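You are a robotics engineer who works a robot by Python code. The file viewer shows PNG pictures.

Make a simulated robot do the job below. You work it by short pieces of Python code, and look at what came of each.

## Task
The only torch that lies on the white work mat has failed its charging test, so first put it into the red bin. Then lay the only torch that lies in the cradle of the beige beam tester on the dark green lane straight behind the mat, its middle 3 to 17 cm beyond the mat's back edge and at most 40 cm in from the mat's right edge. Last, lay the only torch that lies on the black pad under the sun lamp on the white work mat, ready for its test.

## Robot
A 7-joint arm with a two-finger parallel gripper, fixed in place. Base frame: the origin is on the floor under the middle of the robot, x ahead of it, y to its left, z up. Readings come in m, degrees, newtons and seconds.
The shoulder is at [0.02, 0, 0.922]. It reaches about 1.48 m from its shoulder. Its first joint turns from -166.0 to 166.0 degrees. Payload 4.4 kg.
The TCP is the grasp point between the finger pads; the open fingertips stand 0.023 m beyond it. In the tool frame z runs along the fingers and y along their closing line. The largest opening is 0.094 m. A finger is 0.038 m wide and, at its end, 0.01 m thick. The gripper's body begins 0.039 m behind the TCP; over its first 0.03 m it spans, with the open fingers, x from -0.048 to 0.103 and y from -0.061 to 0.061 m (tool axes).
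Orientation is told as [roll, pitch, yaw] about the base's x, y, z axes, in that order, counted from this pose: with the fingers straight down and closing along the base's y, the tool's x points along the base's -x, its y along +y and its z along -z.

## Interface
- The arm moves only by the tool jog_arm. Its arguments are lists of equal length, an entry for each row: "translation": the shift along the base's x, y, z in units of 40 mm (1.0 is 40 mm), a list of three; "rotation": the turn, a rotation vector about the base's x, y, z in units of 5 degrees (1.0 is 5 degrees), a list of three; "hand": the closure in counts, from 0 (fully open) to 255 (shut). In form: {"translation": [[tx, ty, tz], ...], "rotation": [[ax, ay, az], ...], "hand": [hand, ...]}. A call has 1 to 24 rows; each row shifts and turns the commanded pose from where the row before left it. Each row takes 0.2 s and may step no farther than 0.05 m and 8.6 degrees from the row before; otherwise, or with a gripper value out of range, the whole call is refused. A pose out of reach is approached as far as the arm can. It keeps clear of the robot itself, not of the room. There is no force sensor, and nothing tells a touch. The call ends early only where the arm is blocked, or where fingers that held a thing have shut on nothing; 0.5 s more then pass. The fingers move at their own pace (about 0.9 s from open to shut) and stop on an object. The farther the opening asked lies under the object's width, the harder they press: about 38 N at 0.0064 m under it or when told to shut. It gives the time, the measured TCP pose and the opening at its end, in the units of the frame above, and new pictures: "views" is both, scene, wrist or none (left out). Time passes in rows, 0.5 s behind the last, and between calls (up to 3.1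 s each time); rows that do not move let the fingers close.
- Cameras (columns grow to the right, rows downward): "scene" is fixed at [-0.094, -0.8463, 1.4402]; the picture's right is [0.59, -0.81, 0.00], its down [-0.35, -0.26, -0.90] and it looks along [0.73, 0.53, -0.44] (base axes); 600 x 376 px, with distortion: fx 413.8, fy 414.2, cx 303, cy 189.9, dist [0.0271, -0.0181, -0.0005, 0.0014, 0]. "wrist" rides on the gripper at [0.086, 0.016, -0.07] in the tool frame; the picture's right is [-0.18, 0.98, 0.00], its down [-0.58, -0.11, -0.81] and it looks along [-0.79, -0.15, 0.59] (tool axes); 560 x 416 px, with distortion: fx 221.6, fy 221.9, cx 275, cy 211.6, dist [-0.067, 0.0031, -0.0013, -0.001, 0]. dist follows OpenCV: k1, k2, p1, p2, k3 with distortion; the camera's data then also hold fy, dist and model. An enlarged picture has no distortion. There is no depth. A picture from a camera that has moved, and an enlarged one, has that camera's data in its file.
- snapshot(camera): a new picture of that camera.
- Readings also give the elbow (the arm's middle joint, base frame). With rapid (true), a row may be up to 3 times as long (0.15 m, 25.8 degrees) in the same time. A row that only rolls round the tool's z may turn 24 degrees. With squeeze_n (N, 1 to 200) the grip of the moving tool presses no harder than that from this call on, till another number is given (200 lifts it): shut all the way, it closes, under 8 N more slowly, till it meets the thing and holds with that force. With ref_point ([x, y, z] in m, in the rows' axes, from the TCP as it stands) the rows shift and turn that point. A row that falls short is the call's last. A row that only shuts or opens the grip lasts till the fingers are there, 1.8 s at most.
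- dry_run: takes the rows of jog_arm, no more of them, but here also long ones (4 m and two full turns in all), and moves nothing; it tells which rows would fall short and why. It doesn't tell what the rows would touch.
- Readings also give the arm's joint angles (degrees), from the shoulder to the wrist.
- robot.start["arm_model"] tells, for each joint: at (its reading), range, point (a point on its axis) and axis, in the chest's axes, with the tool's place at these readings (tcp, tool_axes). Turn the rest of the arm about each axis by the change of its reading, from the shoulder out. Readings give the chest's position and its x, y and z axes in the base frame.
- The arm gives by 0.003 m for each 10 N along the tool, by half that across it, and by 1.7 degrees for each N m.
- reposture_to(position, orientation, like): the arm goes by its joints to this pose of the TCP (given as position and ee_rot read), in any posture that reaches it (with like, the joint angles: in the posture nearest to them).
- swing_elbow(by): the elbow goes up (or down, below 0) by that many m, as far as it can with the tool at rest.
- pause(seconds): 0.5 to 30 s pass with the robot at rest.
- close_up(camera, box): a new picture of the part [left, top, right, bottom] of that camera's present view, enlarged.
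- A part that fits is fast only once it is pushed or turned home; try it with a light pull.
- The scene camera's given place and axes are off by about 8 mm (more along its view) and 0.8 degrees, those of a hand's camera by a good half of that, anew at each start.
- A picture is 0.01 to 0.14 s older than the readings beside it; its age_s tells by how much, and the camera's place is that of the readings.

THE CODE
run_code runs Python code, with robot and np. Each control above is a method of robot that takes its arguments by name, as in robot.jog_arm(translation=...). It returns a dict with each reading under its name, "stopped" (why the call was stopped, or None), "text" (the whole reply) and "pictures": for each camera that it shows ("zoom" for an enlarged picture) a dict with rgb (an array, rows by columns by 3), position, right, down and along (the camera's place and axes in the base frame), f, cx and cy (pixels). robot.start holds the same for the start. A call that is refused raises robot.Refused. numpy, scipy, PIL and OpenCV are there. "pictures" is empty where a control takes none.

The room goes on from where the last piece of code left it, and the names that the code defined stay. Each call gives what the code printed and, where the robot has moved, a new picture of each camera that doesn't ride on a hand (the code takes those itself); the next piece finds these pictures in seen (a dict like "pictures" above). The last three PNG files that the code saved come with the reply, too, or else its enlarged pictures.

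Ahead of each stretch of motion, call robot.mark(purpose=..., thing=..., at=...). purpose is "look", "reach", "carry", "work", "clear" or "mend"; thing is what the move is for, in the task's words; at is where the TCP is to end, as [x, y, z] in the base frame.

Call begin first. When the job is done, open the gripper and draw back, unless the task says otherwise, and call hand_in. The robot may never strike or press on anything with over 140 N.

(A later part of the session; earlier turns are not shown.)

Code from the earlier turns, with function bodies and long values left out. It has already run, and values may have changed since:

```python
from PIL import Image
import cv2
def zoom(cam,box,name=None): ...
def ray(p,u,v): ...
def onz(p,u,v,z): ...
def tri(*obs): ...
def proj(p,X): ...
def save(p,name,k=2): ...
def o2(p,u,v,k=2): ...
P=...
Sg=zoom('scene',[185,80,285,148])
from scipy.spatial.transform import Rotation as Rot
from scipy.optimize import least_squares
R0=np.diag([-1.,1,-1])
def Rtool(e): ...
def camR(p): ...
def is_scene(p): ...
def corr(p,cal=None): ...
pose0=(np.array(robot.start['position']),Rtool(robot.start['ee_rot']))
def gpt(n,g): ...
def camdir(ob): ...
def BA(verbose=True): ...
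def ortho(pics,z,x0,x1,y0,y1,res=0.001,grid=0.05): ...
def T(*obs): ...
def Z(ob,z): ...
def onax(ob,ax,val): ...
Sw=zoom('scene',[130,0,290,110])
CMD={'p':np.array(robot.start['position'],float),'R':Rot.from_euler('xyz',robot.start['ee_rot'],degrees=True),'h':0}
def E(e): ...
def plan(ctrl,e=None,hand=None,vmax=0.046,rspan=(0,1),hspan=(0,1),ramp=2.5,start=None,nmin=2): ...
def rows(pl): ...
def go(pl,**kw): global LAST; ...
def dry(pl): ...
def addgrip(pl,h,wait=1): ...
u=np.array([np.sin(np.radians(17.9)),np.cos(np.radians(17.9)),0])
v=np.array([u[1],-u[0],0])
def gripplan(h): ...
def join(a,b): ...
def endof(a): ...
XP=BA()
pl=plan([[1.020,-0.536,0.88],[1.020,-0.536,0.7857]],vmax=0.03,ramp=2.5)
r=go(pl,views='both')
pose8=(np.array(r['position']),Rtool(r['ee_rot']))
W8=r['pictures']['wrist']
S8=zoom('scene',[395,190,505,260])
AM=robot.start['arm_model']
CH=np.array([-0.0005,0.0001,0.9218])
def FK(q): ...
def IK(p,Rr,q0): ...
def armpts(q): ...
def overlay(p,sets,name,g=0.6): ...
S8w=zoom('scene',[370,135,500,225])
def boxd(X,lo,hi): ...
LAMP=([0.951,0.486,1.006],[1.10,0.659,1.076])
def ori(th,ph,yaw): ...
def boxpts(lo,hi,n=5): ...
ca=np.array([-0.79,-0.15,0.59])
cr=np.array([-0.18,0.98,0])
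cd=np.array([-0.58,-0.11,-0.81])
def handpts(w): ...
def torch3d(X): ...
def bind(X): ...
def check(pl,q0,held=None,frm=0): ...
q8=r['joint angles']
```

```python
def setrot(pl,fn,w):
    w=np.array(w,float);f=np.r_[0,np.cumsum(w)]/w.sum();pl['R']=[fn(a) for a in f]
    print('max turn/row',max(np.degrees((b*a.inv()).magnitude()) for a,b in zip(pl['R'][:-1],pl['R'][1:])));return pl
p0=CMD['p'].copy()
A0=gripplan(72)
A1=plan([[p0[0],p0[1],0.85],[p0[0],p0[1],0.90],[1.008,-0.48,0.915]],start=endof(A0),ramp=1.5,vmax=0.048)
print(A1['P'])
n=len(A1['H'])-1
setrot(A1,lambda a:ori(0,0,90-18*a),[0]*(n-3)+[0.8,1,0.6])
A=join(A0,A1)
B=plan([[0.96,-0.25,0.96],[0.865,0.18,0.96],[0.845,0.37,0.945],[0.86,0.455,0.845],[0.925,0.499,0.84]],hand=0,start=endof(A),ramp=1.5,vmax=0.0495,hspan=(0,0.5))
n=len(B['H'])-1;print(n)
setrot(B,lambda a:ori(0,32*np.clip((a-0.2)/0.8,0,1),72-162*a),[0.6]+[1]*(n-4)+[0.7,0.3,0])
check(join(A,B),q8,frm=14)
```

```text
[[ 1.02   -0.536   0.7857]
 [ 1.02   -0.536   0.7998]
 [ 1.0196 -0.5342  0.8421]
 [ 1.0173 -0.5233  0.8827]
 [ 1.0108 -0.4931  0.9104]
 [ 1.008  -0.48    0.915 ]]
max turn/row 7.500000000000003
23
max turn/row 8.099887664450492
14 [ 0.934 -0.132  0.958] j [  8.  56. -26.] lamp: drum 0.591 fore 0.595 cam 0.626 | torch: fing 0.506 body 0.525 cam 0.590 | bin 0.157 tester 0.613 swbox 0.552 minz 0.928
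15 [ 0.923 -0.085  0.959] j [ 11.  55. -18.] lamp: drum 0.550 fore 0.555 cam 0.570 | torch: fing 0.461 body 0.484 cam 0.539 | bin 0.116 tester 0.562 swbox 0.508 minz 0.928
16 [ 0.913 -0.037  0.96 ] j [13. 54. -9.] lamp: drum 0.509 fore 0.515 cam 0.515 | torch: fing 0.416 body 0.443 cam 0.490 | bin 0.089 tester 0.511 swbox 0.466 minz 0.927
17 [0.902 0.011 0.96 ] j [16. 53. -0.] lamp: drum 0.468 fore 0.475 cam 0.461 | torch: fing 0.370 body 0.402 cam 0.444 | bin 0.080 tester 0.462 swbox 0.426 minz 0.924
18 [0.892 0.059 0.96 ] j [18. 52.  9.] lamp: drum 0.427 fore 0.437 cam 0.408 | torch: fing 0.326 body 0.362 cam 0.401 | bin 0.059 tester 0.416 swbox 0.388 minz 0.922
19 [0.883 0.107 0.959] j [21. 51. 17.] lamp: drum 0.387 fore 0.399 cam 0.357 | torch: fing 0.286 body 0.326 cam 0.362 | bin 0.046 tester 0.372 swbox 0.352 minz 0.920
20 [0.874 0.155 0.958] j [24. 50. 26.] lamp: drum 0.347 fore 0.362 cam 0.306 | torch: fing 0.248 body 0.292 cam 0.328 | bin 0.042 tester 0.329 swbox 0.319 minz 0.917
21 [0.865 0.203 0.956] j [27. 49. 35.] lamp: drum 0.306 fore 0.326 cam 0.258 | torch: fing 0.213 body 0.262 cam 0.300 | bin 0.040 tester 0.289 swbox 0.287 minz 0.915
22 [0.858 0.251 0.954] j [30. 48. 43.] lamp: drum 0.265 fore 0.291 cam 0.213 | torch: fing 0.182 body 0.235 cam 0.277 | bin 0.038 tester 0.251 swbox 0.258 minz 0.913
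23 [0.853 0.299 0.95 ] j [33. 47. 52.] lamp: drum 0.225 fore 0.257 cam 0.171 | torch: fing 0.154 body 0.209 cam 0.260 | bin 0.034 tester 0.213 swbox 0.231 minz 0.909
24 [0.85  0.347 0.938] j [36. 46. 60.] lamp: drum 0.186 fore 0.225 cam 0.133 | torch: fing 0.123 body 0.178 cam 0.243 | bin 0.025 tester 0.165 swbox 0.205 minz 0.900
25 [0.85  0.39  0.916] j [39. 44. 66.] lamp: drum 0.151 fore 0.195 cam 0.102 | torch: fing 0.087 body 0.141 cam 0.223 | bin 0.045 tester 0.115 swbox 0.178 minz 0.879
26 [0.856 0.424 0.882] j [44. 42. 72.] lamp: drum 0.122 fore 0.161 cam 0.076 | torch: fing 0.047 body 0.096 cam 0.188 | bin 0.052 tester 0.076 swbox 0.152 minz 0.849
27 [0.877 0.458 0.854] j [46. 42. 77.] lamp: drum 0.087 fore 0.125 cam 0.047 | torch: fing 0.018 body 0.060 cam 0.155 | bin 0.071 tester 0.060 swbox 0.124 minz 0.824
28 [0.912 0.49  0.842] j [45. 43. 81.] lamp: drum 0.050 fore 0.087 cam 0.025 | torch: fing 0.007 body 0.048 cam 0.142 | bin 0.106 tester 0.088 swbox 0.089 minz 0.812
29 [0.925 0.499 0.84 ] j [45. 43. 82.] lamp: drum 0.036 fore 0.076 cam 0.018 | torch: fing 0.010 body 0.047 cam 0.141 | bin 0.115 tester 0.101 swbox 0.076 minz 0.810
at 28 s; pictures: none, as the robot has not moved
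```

```python
B=plan([[0.96,-0.25,0.96],[0.87,0.18,0.96],[0.85,0.38,0.955],[0.862,0.492,0.852],[0.927,0.511,0.843]],hand=0,start=endof(A),ramp=1.7,vmax=0.0495,hspan=(0,0.5))
n=len(B['H'])-1;print(n)
setrot(B,lambda a:ori(0,33*np.clip((a-0.2)/0.8,0,1),72-162*a),[0.6]+[1]*(n-5)+[0.7,0.3,0,0])
g3=np.array([0.9455,0.525,0.7965])
Cc=plan([[0.942,0.515,0.825],g3],start=endof(B),vmax=0.02,ramp=1.5)
check(join(join(A,B),Cc),q8,frm=22)
```

```text
24
max turn/row 8.114624779570219
22 [0.866 0.233 0.958] j [30. 49. 42.] lamp: drum 0.283 fore 0.305 cam 0.223 | torch: fing 0.195 body 0.248 cam 0.286 | bin 0.042 tester 0.271 swbox 0.269 minz 0.917
23 [0.86  0.28  0.957] j [33. 49. 50.] lamp: drum 0.243 fore 0.271 cam 0.180 | torch: fing 0.169 body 0.224 cam 0.269 | bin 0.042 tester 0.235 swbox 0.242 minz 0.917
24 [0.856 0.328 0.953] j [36. 47. 58.] lamp: drum 0.203 fore 0.238 cam 0.139 | torch: fing 0.143 body 0.199 cam 0.257 | bin 0.039 tester 0.187 swbox 0.217 minz 0.914
25 [0.854 0.374 0.941] j [40. 46. 66.] lamp: drum 0.165 fore 0.206 cam 0.104 | torch: fing 0.113 body 0.168 cam 0.243 | bin 0.046 tester 0.134 swbox 0.193 minz 0.904
26 [0.854 0.417 0.919] j [43. 44. 73.] lamp: drum 0.131 fore 0.177 cam 0.078 | torch: fing 0.082 body 0.133 cam 0.224 | bin 0.074 tester 0.083 swbox 0.170 minz 0.885
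27 [0.86  0.453 0.888] j [47. 43. 77.] lamp: drum 0.100 fore 0.142 cam 0.061 | torch: fing 0.053 body 0.095 cam 0.192 | bin 0.078 tester 0.050 swbox 0.149 minz 0.857
28 [0.88  0.486 0.86 ] j [48. 42. 79.] lamp: drum 0.064 fore 0.104 cam 0.038 | torch: fing 0.026 body 0.066 cam 0.162 | bin 0.097 tester 0.056 swbox 0.123 minz 0.830
29 [0.914 0.507 0.845] j [46. 43. 81.] lamp: drum 0.037 fore 0.074 cam 0.021 | torch: fing 0.012 body 0.052 cam 0.147 | bin 0.118 tester 0.088 swbox 0.087 minz 0.816
30 [0.927 0.511 0.843] j [46. 44. 82.] lamp: drum 0.027 fore 0.068 cam 0.014 | torch: fing 0.014 body 0.050 cam 0.145 | bin 0.123 tester 0.101 swbox 0.074 minz 0.813
31 [0.931 0.512 0.838] j [46. 44. 82.] lamp: drum 0.025 fore 0.066 cam 0.019 | torch: fing 0.014 body 0.045 cam 0.140 | bin 0.121 tester 0.105 swbox 0.070 minz 0.808
32 [0.94  0.517 0.821] j [46. 43. 82.] lamp: drum 0.027 fore 0.061 cam 0.036 | torch: fing 0.022 body 0.029 cam 0.123 | bin 0.117 tester 0.114 swbox 0.061 minz 0.791
33 [0.945 0.523 0.803] j [47. 43. 81.] lamp: drum 0.030 fore 0.056 cam 0.054 | torch: fing 0.027 body 0.013 cam 0.106 | bin 0.114 tester 0.119 swbox 0.056 minz 0.773
34 [0.946 0.525 0.796] j [47. 43. 81.] lamp: drum 0.033 fore 0.054 cam 0.060 | torch: fing 0.028 body 0.007 cam 0.100 | bin 0.113 tester 0.120 swbox 0.054 minz 0.767
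at 28 s; pictures: none, as the robot has not moved
```

```python
robot.mark(purpose='clear',thing="the beam tester's torch on the lane",at=A['P'][-1].tolist())
r=go(A)
S9=zoom('scene',[385,180,505,260]);save(S9,'s9.png')
assert r['gripper_width']>0.06 and not r['stopped']
d=dry(B)
if 'every row' in d['text']:
    robot.mark(purpose='reach',thing='the torch on the black pad under the sun lamp',at=[0.9467,0.525,0.797])
    r=go(B,views='both');pose10=(np.array(r['position']),Rtool(r['ee_rot']))
    W10=r['pictures']['wrist'];save(W10,'w10.png',3)
    S10=zoom('scene',[125,75,275,195]);save(S10,'s10.png')
```

```text
6 rows; cmd [ 1.008 -0.48   0.915] [ 0.  0. 72.] stopped None
clock: 29.9
position: [1.0093, -0.4803, 0.9171]
ee_rot: [-0.1, -0.2, 71.8]
gripper_width: 0.0674
joint angles: [25.9, 40.4, 14.1, 62.7, 0.2, 62.7, -97.9]
elbow: [0.492, -0.2283, 1.3349]
joints allow a turn about the tool's z of: [270.0, -70.0]
chest position: [-0.0005, 0.0001, 0.9218]
chest axes: [[1.0, 0.0001, 0.0], [-0.0001, 1.0, 0.0], [0.0, 0.0, 1.0]]
24 rows: every row is in reach
24 rows; cmd [0.927 0.511 0.843] [  0.  33. -90.] stopped None
clock: 35.2
position: [0.9285, 0.5136, 0.8436]
ee_rot: [0.1, 33.1, -90.2]
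gripper_width: 0.0919
joint angles: [-24.6, 35.5, 17.5, 77.9, 45.8, 43.8, 82.3]
elbow: [0.4711, 0.2075, 1.3637]
joints allow a turn about the tool's z of: [90.0, -260.0]
chest position: [-0.0005, 0.0001, 0.9218]
chest axes: [[1.0, 0.0001, 0.0], [-0.0001, 1.0, 0.0], [0.0, 0.0, 1.0]]
at 35 s; pictures: scene, s9.png, w10.png, s10.png
```

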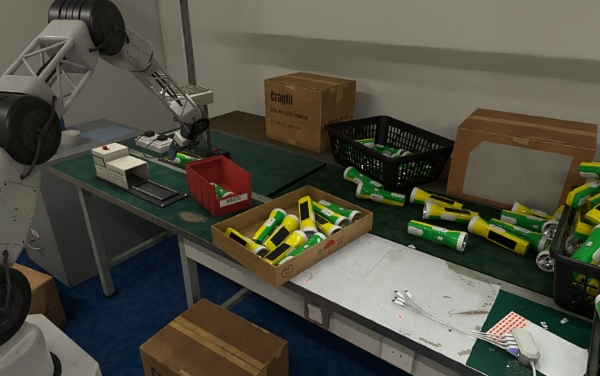

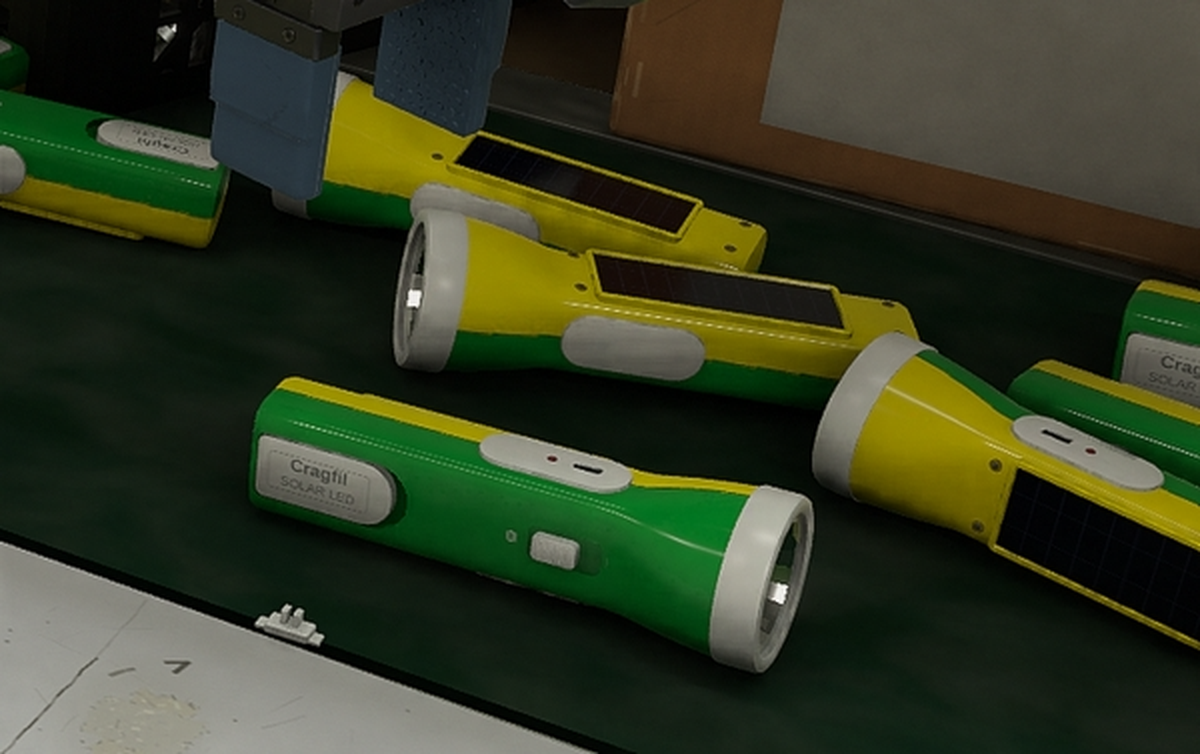

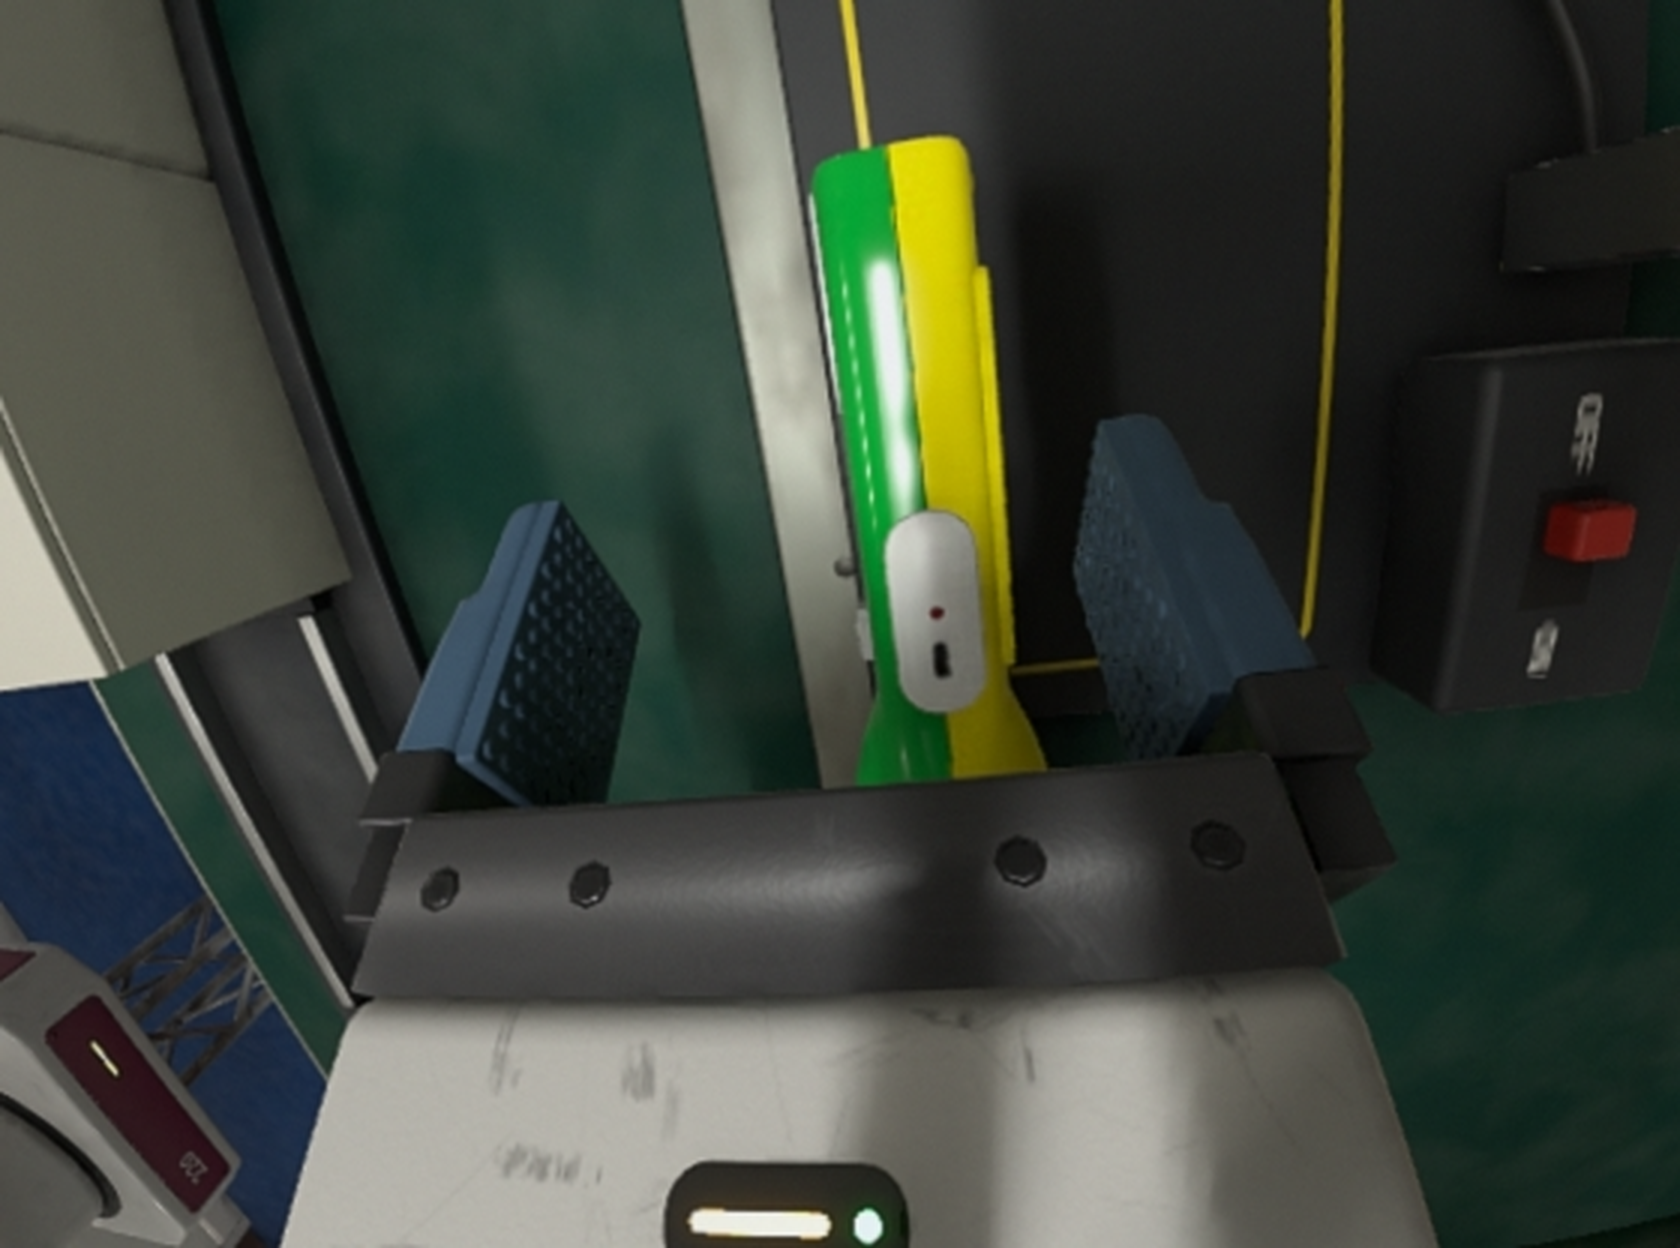

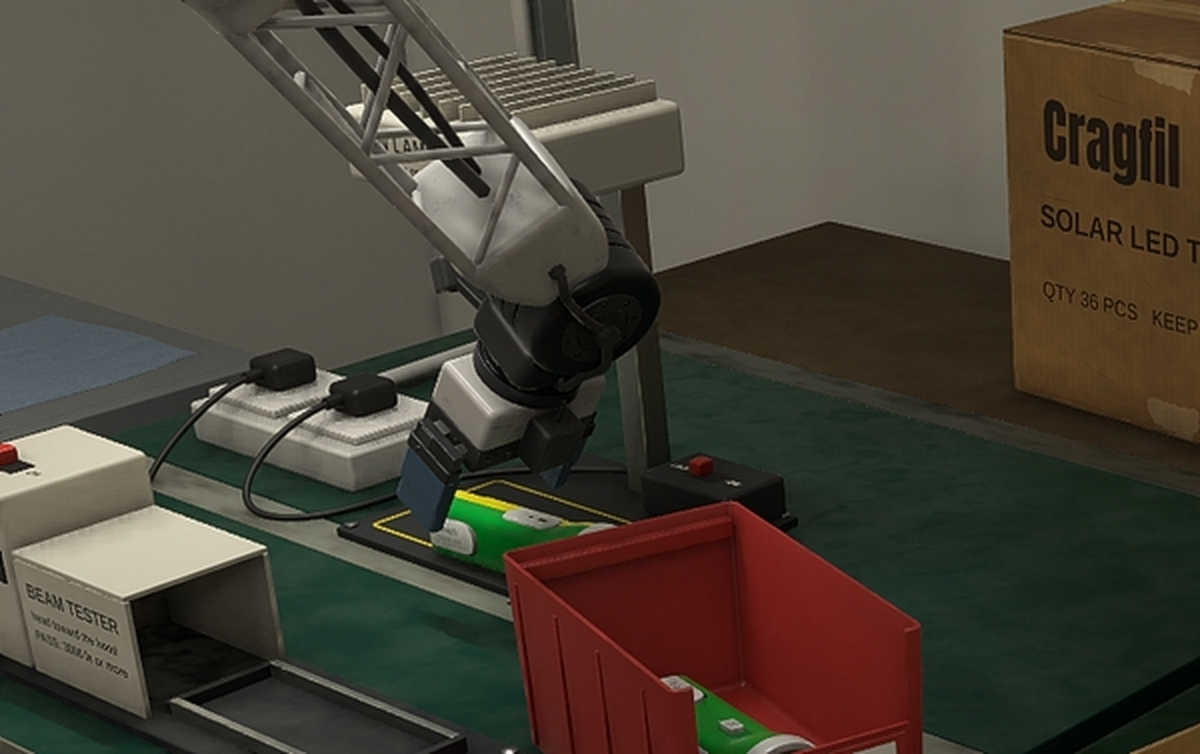

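```python
print('red',Z(o2(W10,937,612,3),0.8035),XP['t3red'],T(*P['t3red'],o2(W10,937,612,3)))
print('usb',Z(o2(W10,942,660,3),0.804),XP['t3usb'])
print('seam',Z(o2(W10,887,147,3),0.7984),XP['t3seam'],T(*P['t3seam'],o2(W10,887,147,3)))
print('switch',Z(o2(W10,858,610,3),0.783),Z(o2(W10,862,655,3),0.786))
print(FK(r['joint angles'])[0])
```

```text
red [0.9464 0.4999 0.8035] [0.9462 0.5012 0.8035] (array([0.9463, 0.5004, 0.8033]), [0.0009, 0.002, 0.0014, 0.0005])
usb [0.9464 0.4883 0.804 ] [0.9466 0.4897 0.8038]
seam [0.9467 0.5933 0.7984] [0.9472 0.5941 0.7984] (array([0.9465, 0.5935, 0.7989]), [0.0003, 0.0006, 0.0004])
switch [0.9266 0.4958 0.783 ] [0.9263 0.4843 0.786 ]
[0.9286 0.5129 0.8416]
at 35 s; pictures: none, as the robot has not moved
```

```python
g3=np.array([0.9453,0.5235,0.7968])
robot.mark(purpose='reach',thing='the torch on the black pad under the sun lamp',at=[0.9467,0.5245,0.797])
pl=addgrip(plan([[0.942,0.515,0.825],g3],hand=45,hspan=(0.4,1),vmax=0.02,ramp=1.5),255)
r=go(pl,views='both',squeeze_n=35);pose11=(np.array(r['position']),Rtool(r['ee_rot']))
W11=r['pictures']['wrist'];save(W11,'w11.png',2)
S11=zoom('scene',[148,115,238,172]);save(S11,'s11.png')
```

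```text
6 rows; cmd [0.9453 0.5235 0.7968] [  0.  33. -90.] stopped None
clock: 37.5
position: [0.9475, 0.5247, 0.7985]
ee_rot: [0.0, 33.1, -90.2]
gripper_width: 0.0337
joint angles: [-24.8, 39.3, 17.7, 74.9, 46.5, 43.0, 81.3]
elbow: [0.4961, 0.2197, 1.3259]
joints allow a turn about the tool's z of: [90.0, -260.0]
chest position: [-0.0005, 0.0001, 0.9218]
chest axes: [[1.0, 0.0, 0.0], [0.0, 1.0, 0.0], [0.0, 0.0, 1.0]]
at 38 s; pictures: scene, w11.png, s11.png
```

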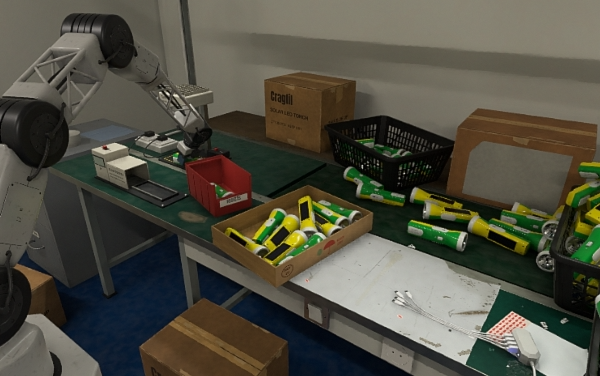

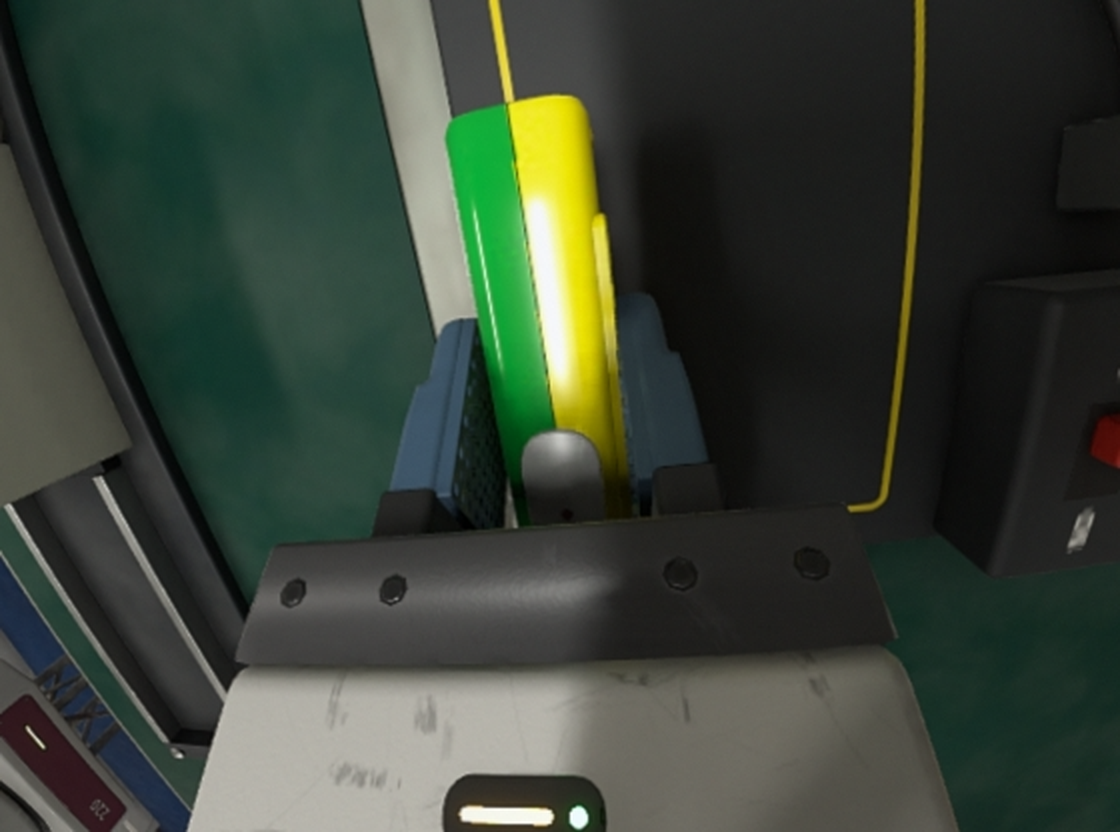

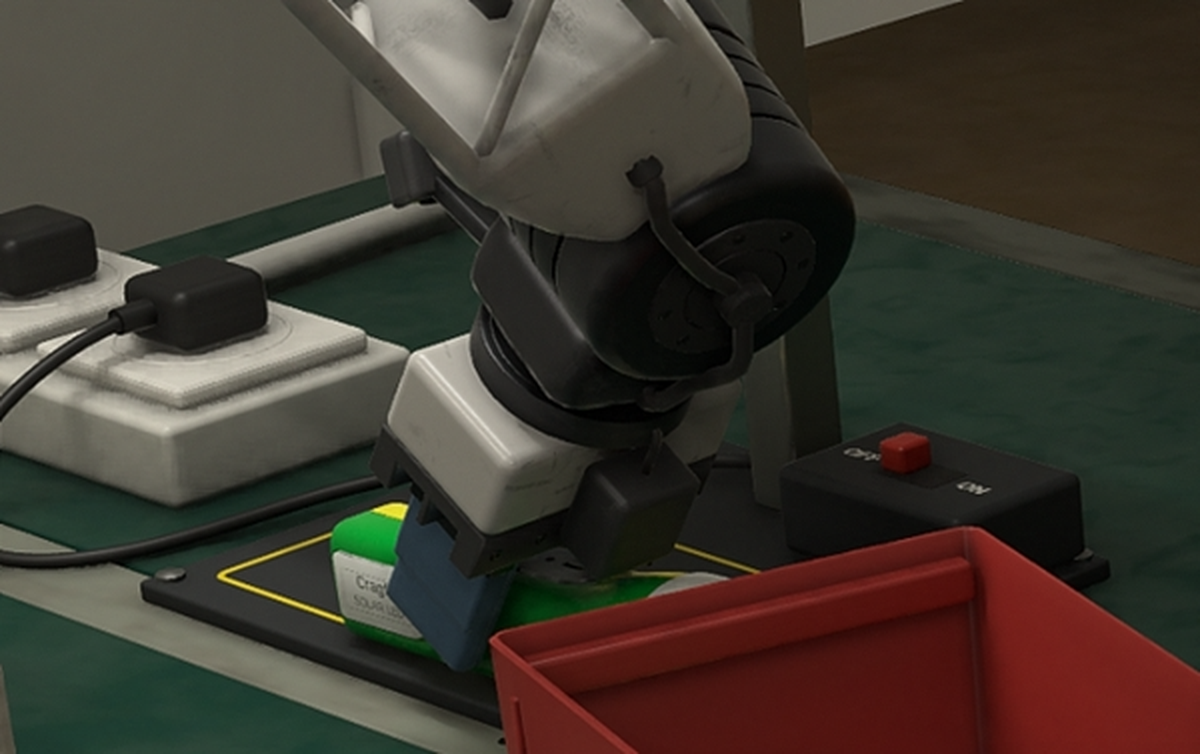

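```python
th=np.linspace(0,2*np.pi,16)
tw=np.vstack([np.stack([0.9467+rr*np.cos(th),np.full(16,0.594-s),0.7775+0.047*s+rr*np.sin(th)],1) for s,rr in [(0,.024),(.06,.024),(.12,.024),(.155,.03),(.171,.03)]])
held=(tw-pose11[0])@pose11[1]
D=plan([[0.943,0.522,0.822],[0.885,0.495,0.85],[0.865,0.44,0.96],[0.85,0.12,0.96],[0.832,-0.30,0.955],[0.825,-0.47,0.91]],vmax=0.0498,ramp=1.5)
print(len(D['H'])-1)
check(D,r['joint angles'],held=held)
```

```text
24
0 [0.945 0.524 0.797] j [46. 43. 81.] lamp: drum 0.033 fore 0.056 cam 0.060 | torch: fing 0.000 body 0.007 cam 0.100 | bin 0.112 tester 0.127 swbox 0.062 minz 0.752
1 [0.941 0.521 0.812] j [46. 43. 82.] lamp: drum 0.028 fore 0.057 cam 0.044 | torch: fing 0.000 body 0.022 cam 0.115 | bin 0.116 tester 0.123 swbox 0.069 minz 0.767
2 [0.906 0.504 0.841] j [47. 43. 81.] lamp: drum 0.044 fore 0.077 cam 0.028 | torch: fing 0.007 body 0.048 cam 0.142 | bin 0.103 tester 0.089 swbox 0.112 minz 0.796
3 [0.882 0.482 0.876] j [46. 43. 81.] lamp: drum 0.065 fore 0.107 cam 0.033 | torch: fing 0.045 body 0.081 cam 0.178 | bin 0.074 tester 0.079 swbox 0.151 minz 0.831
4 [0.873 0.459 0.918] j [45. 45. 82.] lamp: drum 0.090 fore 0.141 cam 0.043 | torch: fing 0.087 body 0.122 cam 0.219 | bin 0.052 tester 0.083 swbox 0.177 minz 0.873
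5 [0.867 0.418 0.943] j [44. 47. 81.] lamp: drum 0.129 fore 0.172 cam 0.051 | torch: fing 0.107 body 0.153 cam 0.242 | bin 0.030 tester 0.086 swbox 0.197 minz 0.898
6 [0.863 0.371 0.954] j [44. 48. 78.] lamp: drum 0.174 fore 0.209 cam 0.080 | torch: fing 0.130 body 0.182 cam 0.247 | bin 0.036 tester 0.112 swbox 0.210 minz 0.909
7 [0.86  0.322 0.959] j [44. 49. 76.] lamp: drum 0.221 fore 0.248 cam 0.123 | torch: fing 0.158 body 0.212 cam 0.256 | bin 0.041 tester 0.148 swbox 0.223 minz 0.914
8 [0.857 0.273 0.96 ] j [44. 51. 73.] lamp: drum 0.268 fore 0.290 cam 0.168 | torch: fing 0.186 body 0.239 cam 0.270 | bin 0.042 tester 0.190 swbox 0.242 minz 0.915
9 [0.855 0.225 0.96 ] j [43. 52. 70.] lamp: drum 0.316 fore 0.332 cam 0.215 | torch: fing 0.220 body 0.271 cam 0.291 | bin 0.040 tester 0.234 swbox 0.269 minz 0.915
10 [0.853 0.176 0.96 ] j [43. 53. 68.] lamp: drum 0.363 fore 0.376 cam 0.262 | torch: fing 0.259 body 0.307 cam 0.318 | bin 0.040 tester 0.280 swbox 0.301 minz 0.915
11 [0.851 0.127 0.96 ] j [42. 55. 65.] lamp: drum 0.411 fore 0.421 cam 0.310 | torch: fing 0.300 body 0.347 cam 0.349 | bin 0.040 tester 0.327 swbox 0.337 minz 0.915
12 [0.848 0.078 0.959] j [41. 56. 63.] lamp: drum 0.459 fore 0.466 cam 0.359 | torch: fing 0.344 body 0.388 cam 0.384 | bin 0.039 tester 0.374 swbox 0.376 minz 0.914
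13 [0.846 0.03  0.959] j [40. 58. 60.] lamp: drum 0.507 fore 0.512 cam 0.407 | torch: fing 0.388 body 0.431 cam 0.422 | bin 0.039 tester 0.422 swbox 0.417 minz 0.914
14 [ 0.844 -0.019  0.958] j [39. 59. 58.] lamp: drum 0.555 fore 0.558 cam 0.455 | torch: fing 0.434 body 0.475 cam 0.462 | bin 0.039 tester 0.470 swbox 0.460 minz 0.913
15 [ 0.842 -0.068  0.958] j [38. 61. 56.] lamp: drum 0.603 fore 0.605 cam 0.504 | torch: fing 0.480 body 0.520 cam 0.504 | bin 0.065 tester 0.518 swbox 0.504 minz 0.913
16 [ 0.84  -0.116  0.957] j [36. 63. 54.] lamp: drum 0.651 fore 0.652 cam 0.552 | torch: fing 0.527 body 0.565 cam 0.546 | bin 0.108 tester 0.566 swbox 0.548 minz 0.912
17 [ 0.838 -0.165  0.955] j [35. 65. 52.] lamp: drum 0.699 fore 0.698 cam 0.601 | torch: fing 0.574 body 0.611 cam 0.589 | bin 0.154 tester 0.614 swbox 0.593 minz 0.910
18 [ 0.836 -0.214  0.952] j [34. 66. 51.] lamp: drum 0.747 fore 0.741 cam 0.649 | torch: fing 0.621 body 0.657 cam 0.633 | bin 0.201 tester 0.662 swbox 0.638 minz 0.907
19 [ 0.834 -0.262  0.948] j [33. 68. 49.] lamp: drum 0.795 fore 0.781 cam 0.697 | torch: fing 0.667 body 0.702 cam 0.676 | bin 0.249 tester 0.710 swbox 0.683 minz 0.903
20 [ 0.832 -0.311  0.942] j [31. 70. 47.] lamp: drum 0.843 fore 0.819 cam 0.745 | torch: fing 0.714 body 0.748 cam 0.718 | bin 0.296 tester 0.758 swbox 0.729 minz 0.897
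21 [ 0.83  -0.359  0.934] j [30. 71. 46.] lamp: drum 0.891 fore 0.854 cam 0.793 | torch: fing 0.761 body 0.794 cam 0.761 | bin 0.344 tester 0.806 swbox 0.774 minz 0.889
22 [ 0.828 -0.407  0.925] j [29. 73. 44.] lamp: drum 0.939 fore 0.885 cam 0.841 | torch: fing 0.807 body 0.840 cam 0.804 | bin 0.391 tester 0.853 swbox 0.820 minz 0.880
23 [ 0.826 -0.454  0.914] j [28. 74. 43.] lamp: drum 0.986 fore 0.913 cam 0.888 | torch: fing 0.854 body 0.885 cam 0.847 | bin 0.438 tester 0.901 swbox 0.865 minz 0.869
24 [ 0.825 -0.47   0.91 ] j [27. 75. 42.] lamp: drum 1.002 fore 0.922 cam 0.904 | torch: fing 0.869 body 0.900 cam 0.861 | bin 0.454 tester 0.917 swbox 0.880 minz 0.865
at 38 s; pictures: none, as the robot has not moved
```

```python
d=dry(D)
if 'every row' in d['text']:
    robot.mark(purpose='carry',thing="the sun lamp's torch, to the white work mat",at=[0.826,-0.535,0.792])
    r=go(D,views='both');pose12=(np.array(r['position']),Rtool(r['ee_rot']))
    W12=r['pictures']['wrist'];save(W12,'w12.png',2)
    S12=zoom('scene',[330,170,530,310]);save(S12,'s12.png')
```

```text
24 rows: every row is in reach
24 rows; cmd [ 0.825 -0.47   0.91 ] [  0.  33. -90.] stopped None
clock: 42.9
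position: [0.8265, -0.4692, 0.9123]
ee_rot: [0.1, 33.1, -90.2]
gripper_width: 0.0337
joint angles: [35.1, 31.4, 16.4, 79.7, 27.7, 74.8, 42.3]
elbow: [0.3969, -0.2655, 1.3994]
joints allow a turn about the tool's z of: [130.0, -210.0]
chest position: [-0.0005, -0.0, 0.9218]
chest axes: [[1.0, -0.0002, 0.0], [0.0002, 1.0, 0.0], [0.0, 0.0, 1.0]]
at 43 s; pictures: scene, w12.png, s12.png
```

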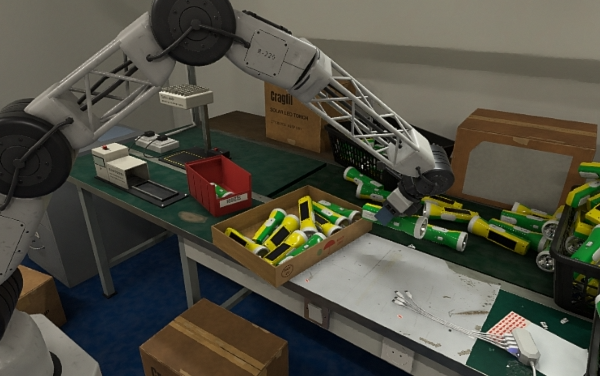

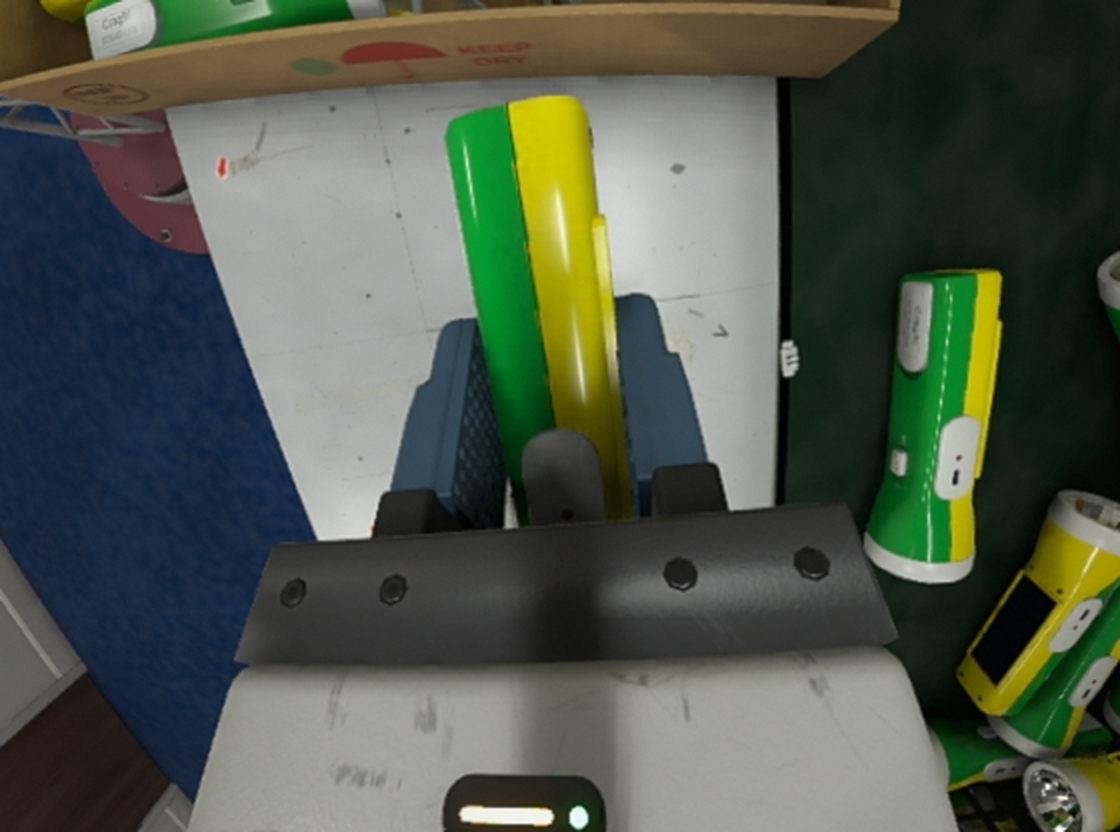

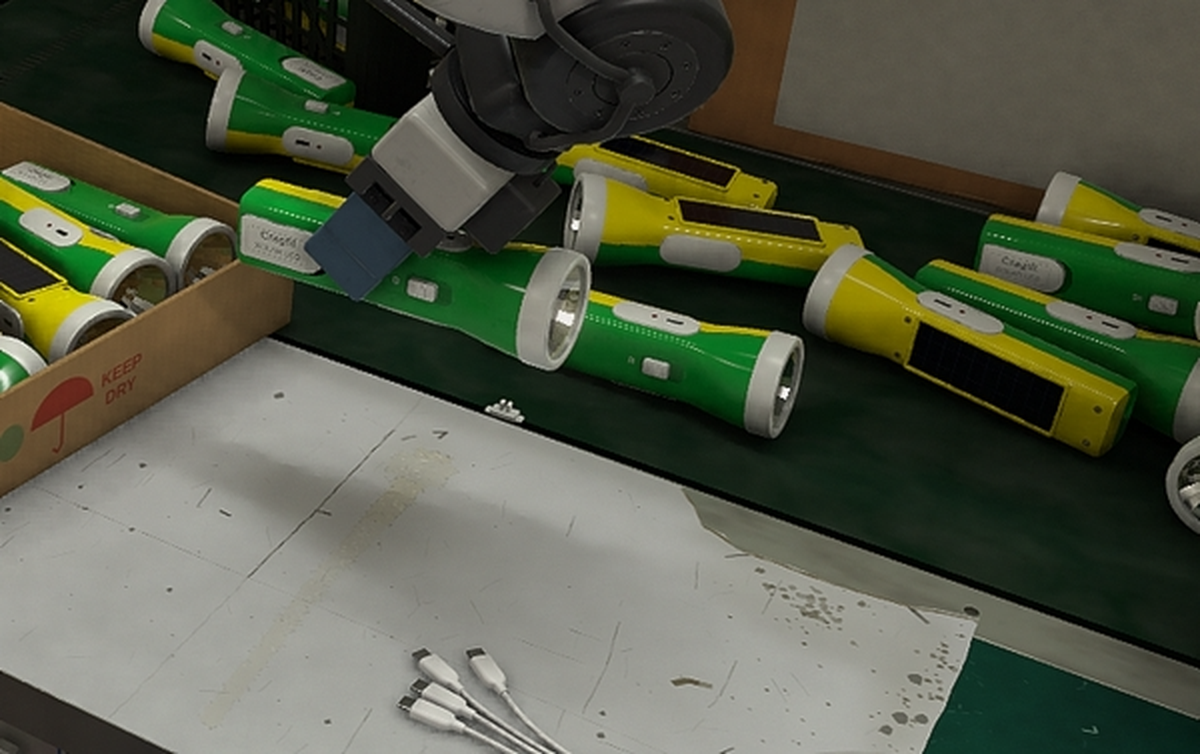

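```python
robot.mark(purpose='carry',thing="the sun lamp's torch, to the white work mat",at=[0.823,-0.53,0.792])
pl=plan([[0.822,-0.528,0.885],[0.822,-0.53,0.84],[0.822,-0.53,0.7915]],vmax=0.03,ramp=2.5)
r=go(pl,views='both');pose13=(np.array(r['position']),Rtool(r['ee_rot']))
W13=r['pictures']['wrist'];save(W13,'w13.png',2)
S13=zoom('scene',[355,215,475,300]);save(S13,'s13.png')
print(FK(r['joint angles'])[0])
```

```text
8 rows; cmd [ 0.822  -0.53    0.7915] [  0.  33. -90.] stopped None
clock: 45.0
position: [0.823, -0.5304, 0.7923]
ee_rot: [0.0, 32.8, -90.0]
gripper_width: 0.0337
joint angles: [37.9, 39.2, 18.2, 75.1, 27.0, 71.2, 38.0]
elbow: [0.4301, -0.3225, 1.325]
joints allow a turn about the tool's z of: [130.0, -210.0]
chest position: [-0.0005, 0.0001, 0.9218]
chest axes: [[1.0, 0.0, 0.0], [0.0, 1.0, 0.0], [0.0, 0.0, 1.0]]
[ 0.823  -0.5291  0.7906]
at 45 s; pictures: scene, w13.png, s13.png
```

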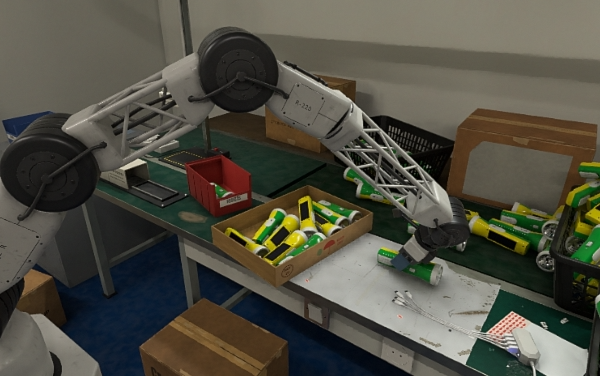

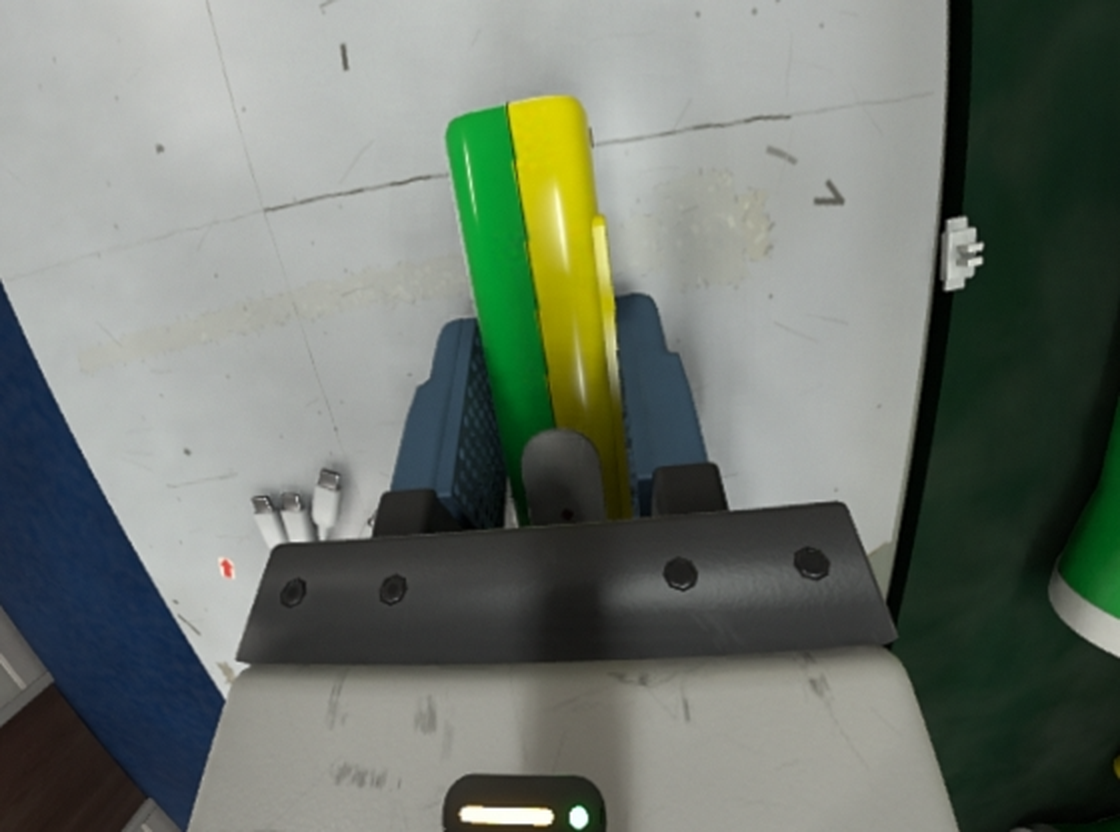

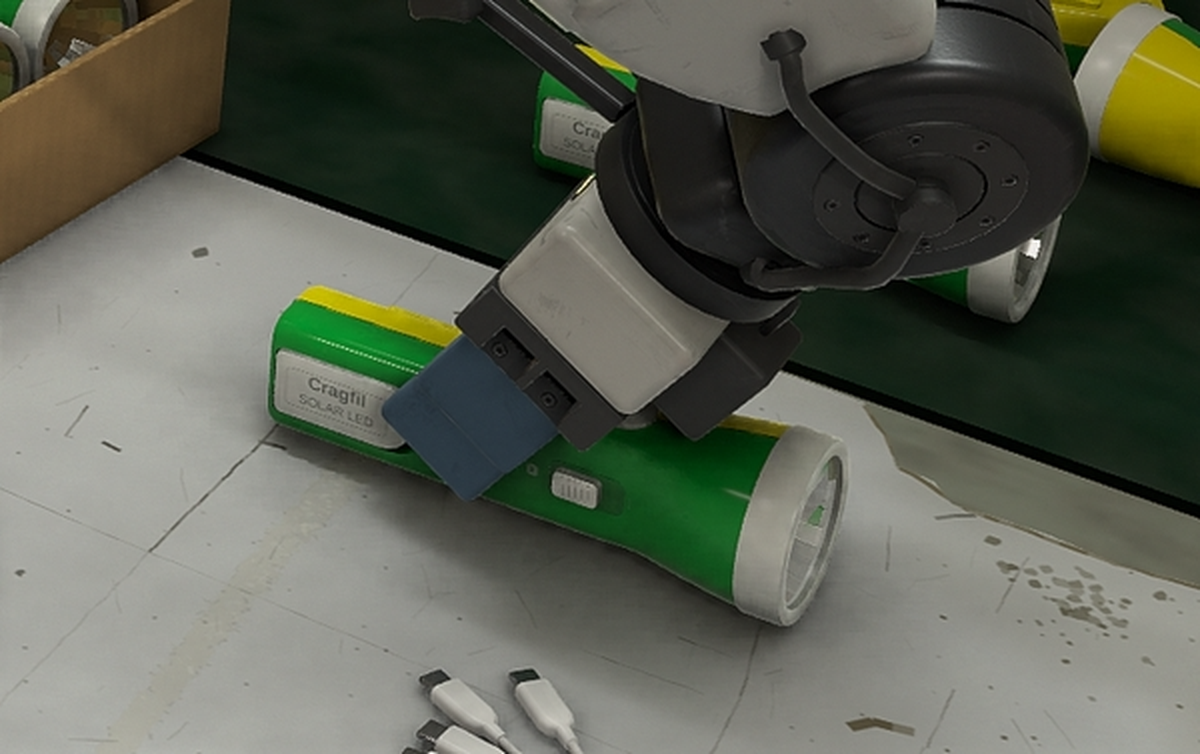

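```python
A0=gripplan(0)
A1=plan([[0.822,-0.535,0.86],[0.80,-0.54,0.99]],start=endof(A0),ramp=2,vmax=0.046)
robot.mark(purpose='clear',thing="the sun lamp's torch on the white work mat",at=A1['P'][-1].tolist())
r=go(join(A0,A1),views='both')
W14=r['pictures']['wrist'];save(W14,'w14.png',3)
S14=zoom('scene',[350,200,510,305]);save(S14,'s14.png')
S14b=zoom('scene',[85,110,265,225]);save(S14b,'s14b.png')
```

```text
8 rows; cmd [ 0.8  -0.54  0.99] [  0.  33. -90.] stopped None
clock: 47.9
position: [0.803, -0.5392, 0.9909]
ee_rot: [-0.1, 32.7, -90.1]
gripper_width: 0.094
joint angles: [39.1, 30.8, 14.2, 76.0, 25.2, 81.9, 42.4]
elbow: [0.3652, -0.2808, 1.4181]
joints allow a turn about the tool's z of: [130.0, -210.0]
chest position: [-0.0005, 0.0001, 0.9218]
chest axes: [[1.0, 0.0, 0.0], [0.0, 1.0, 0.0], [0.0, 0.0, 1.0]]
at 48 s; pictures: scene, w14.png, s14.png, s14b.png
```

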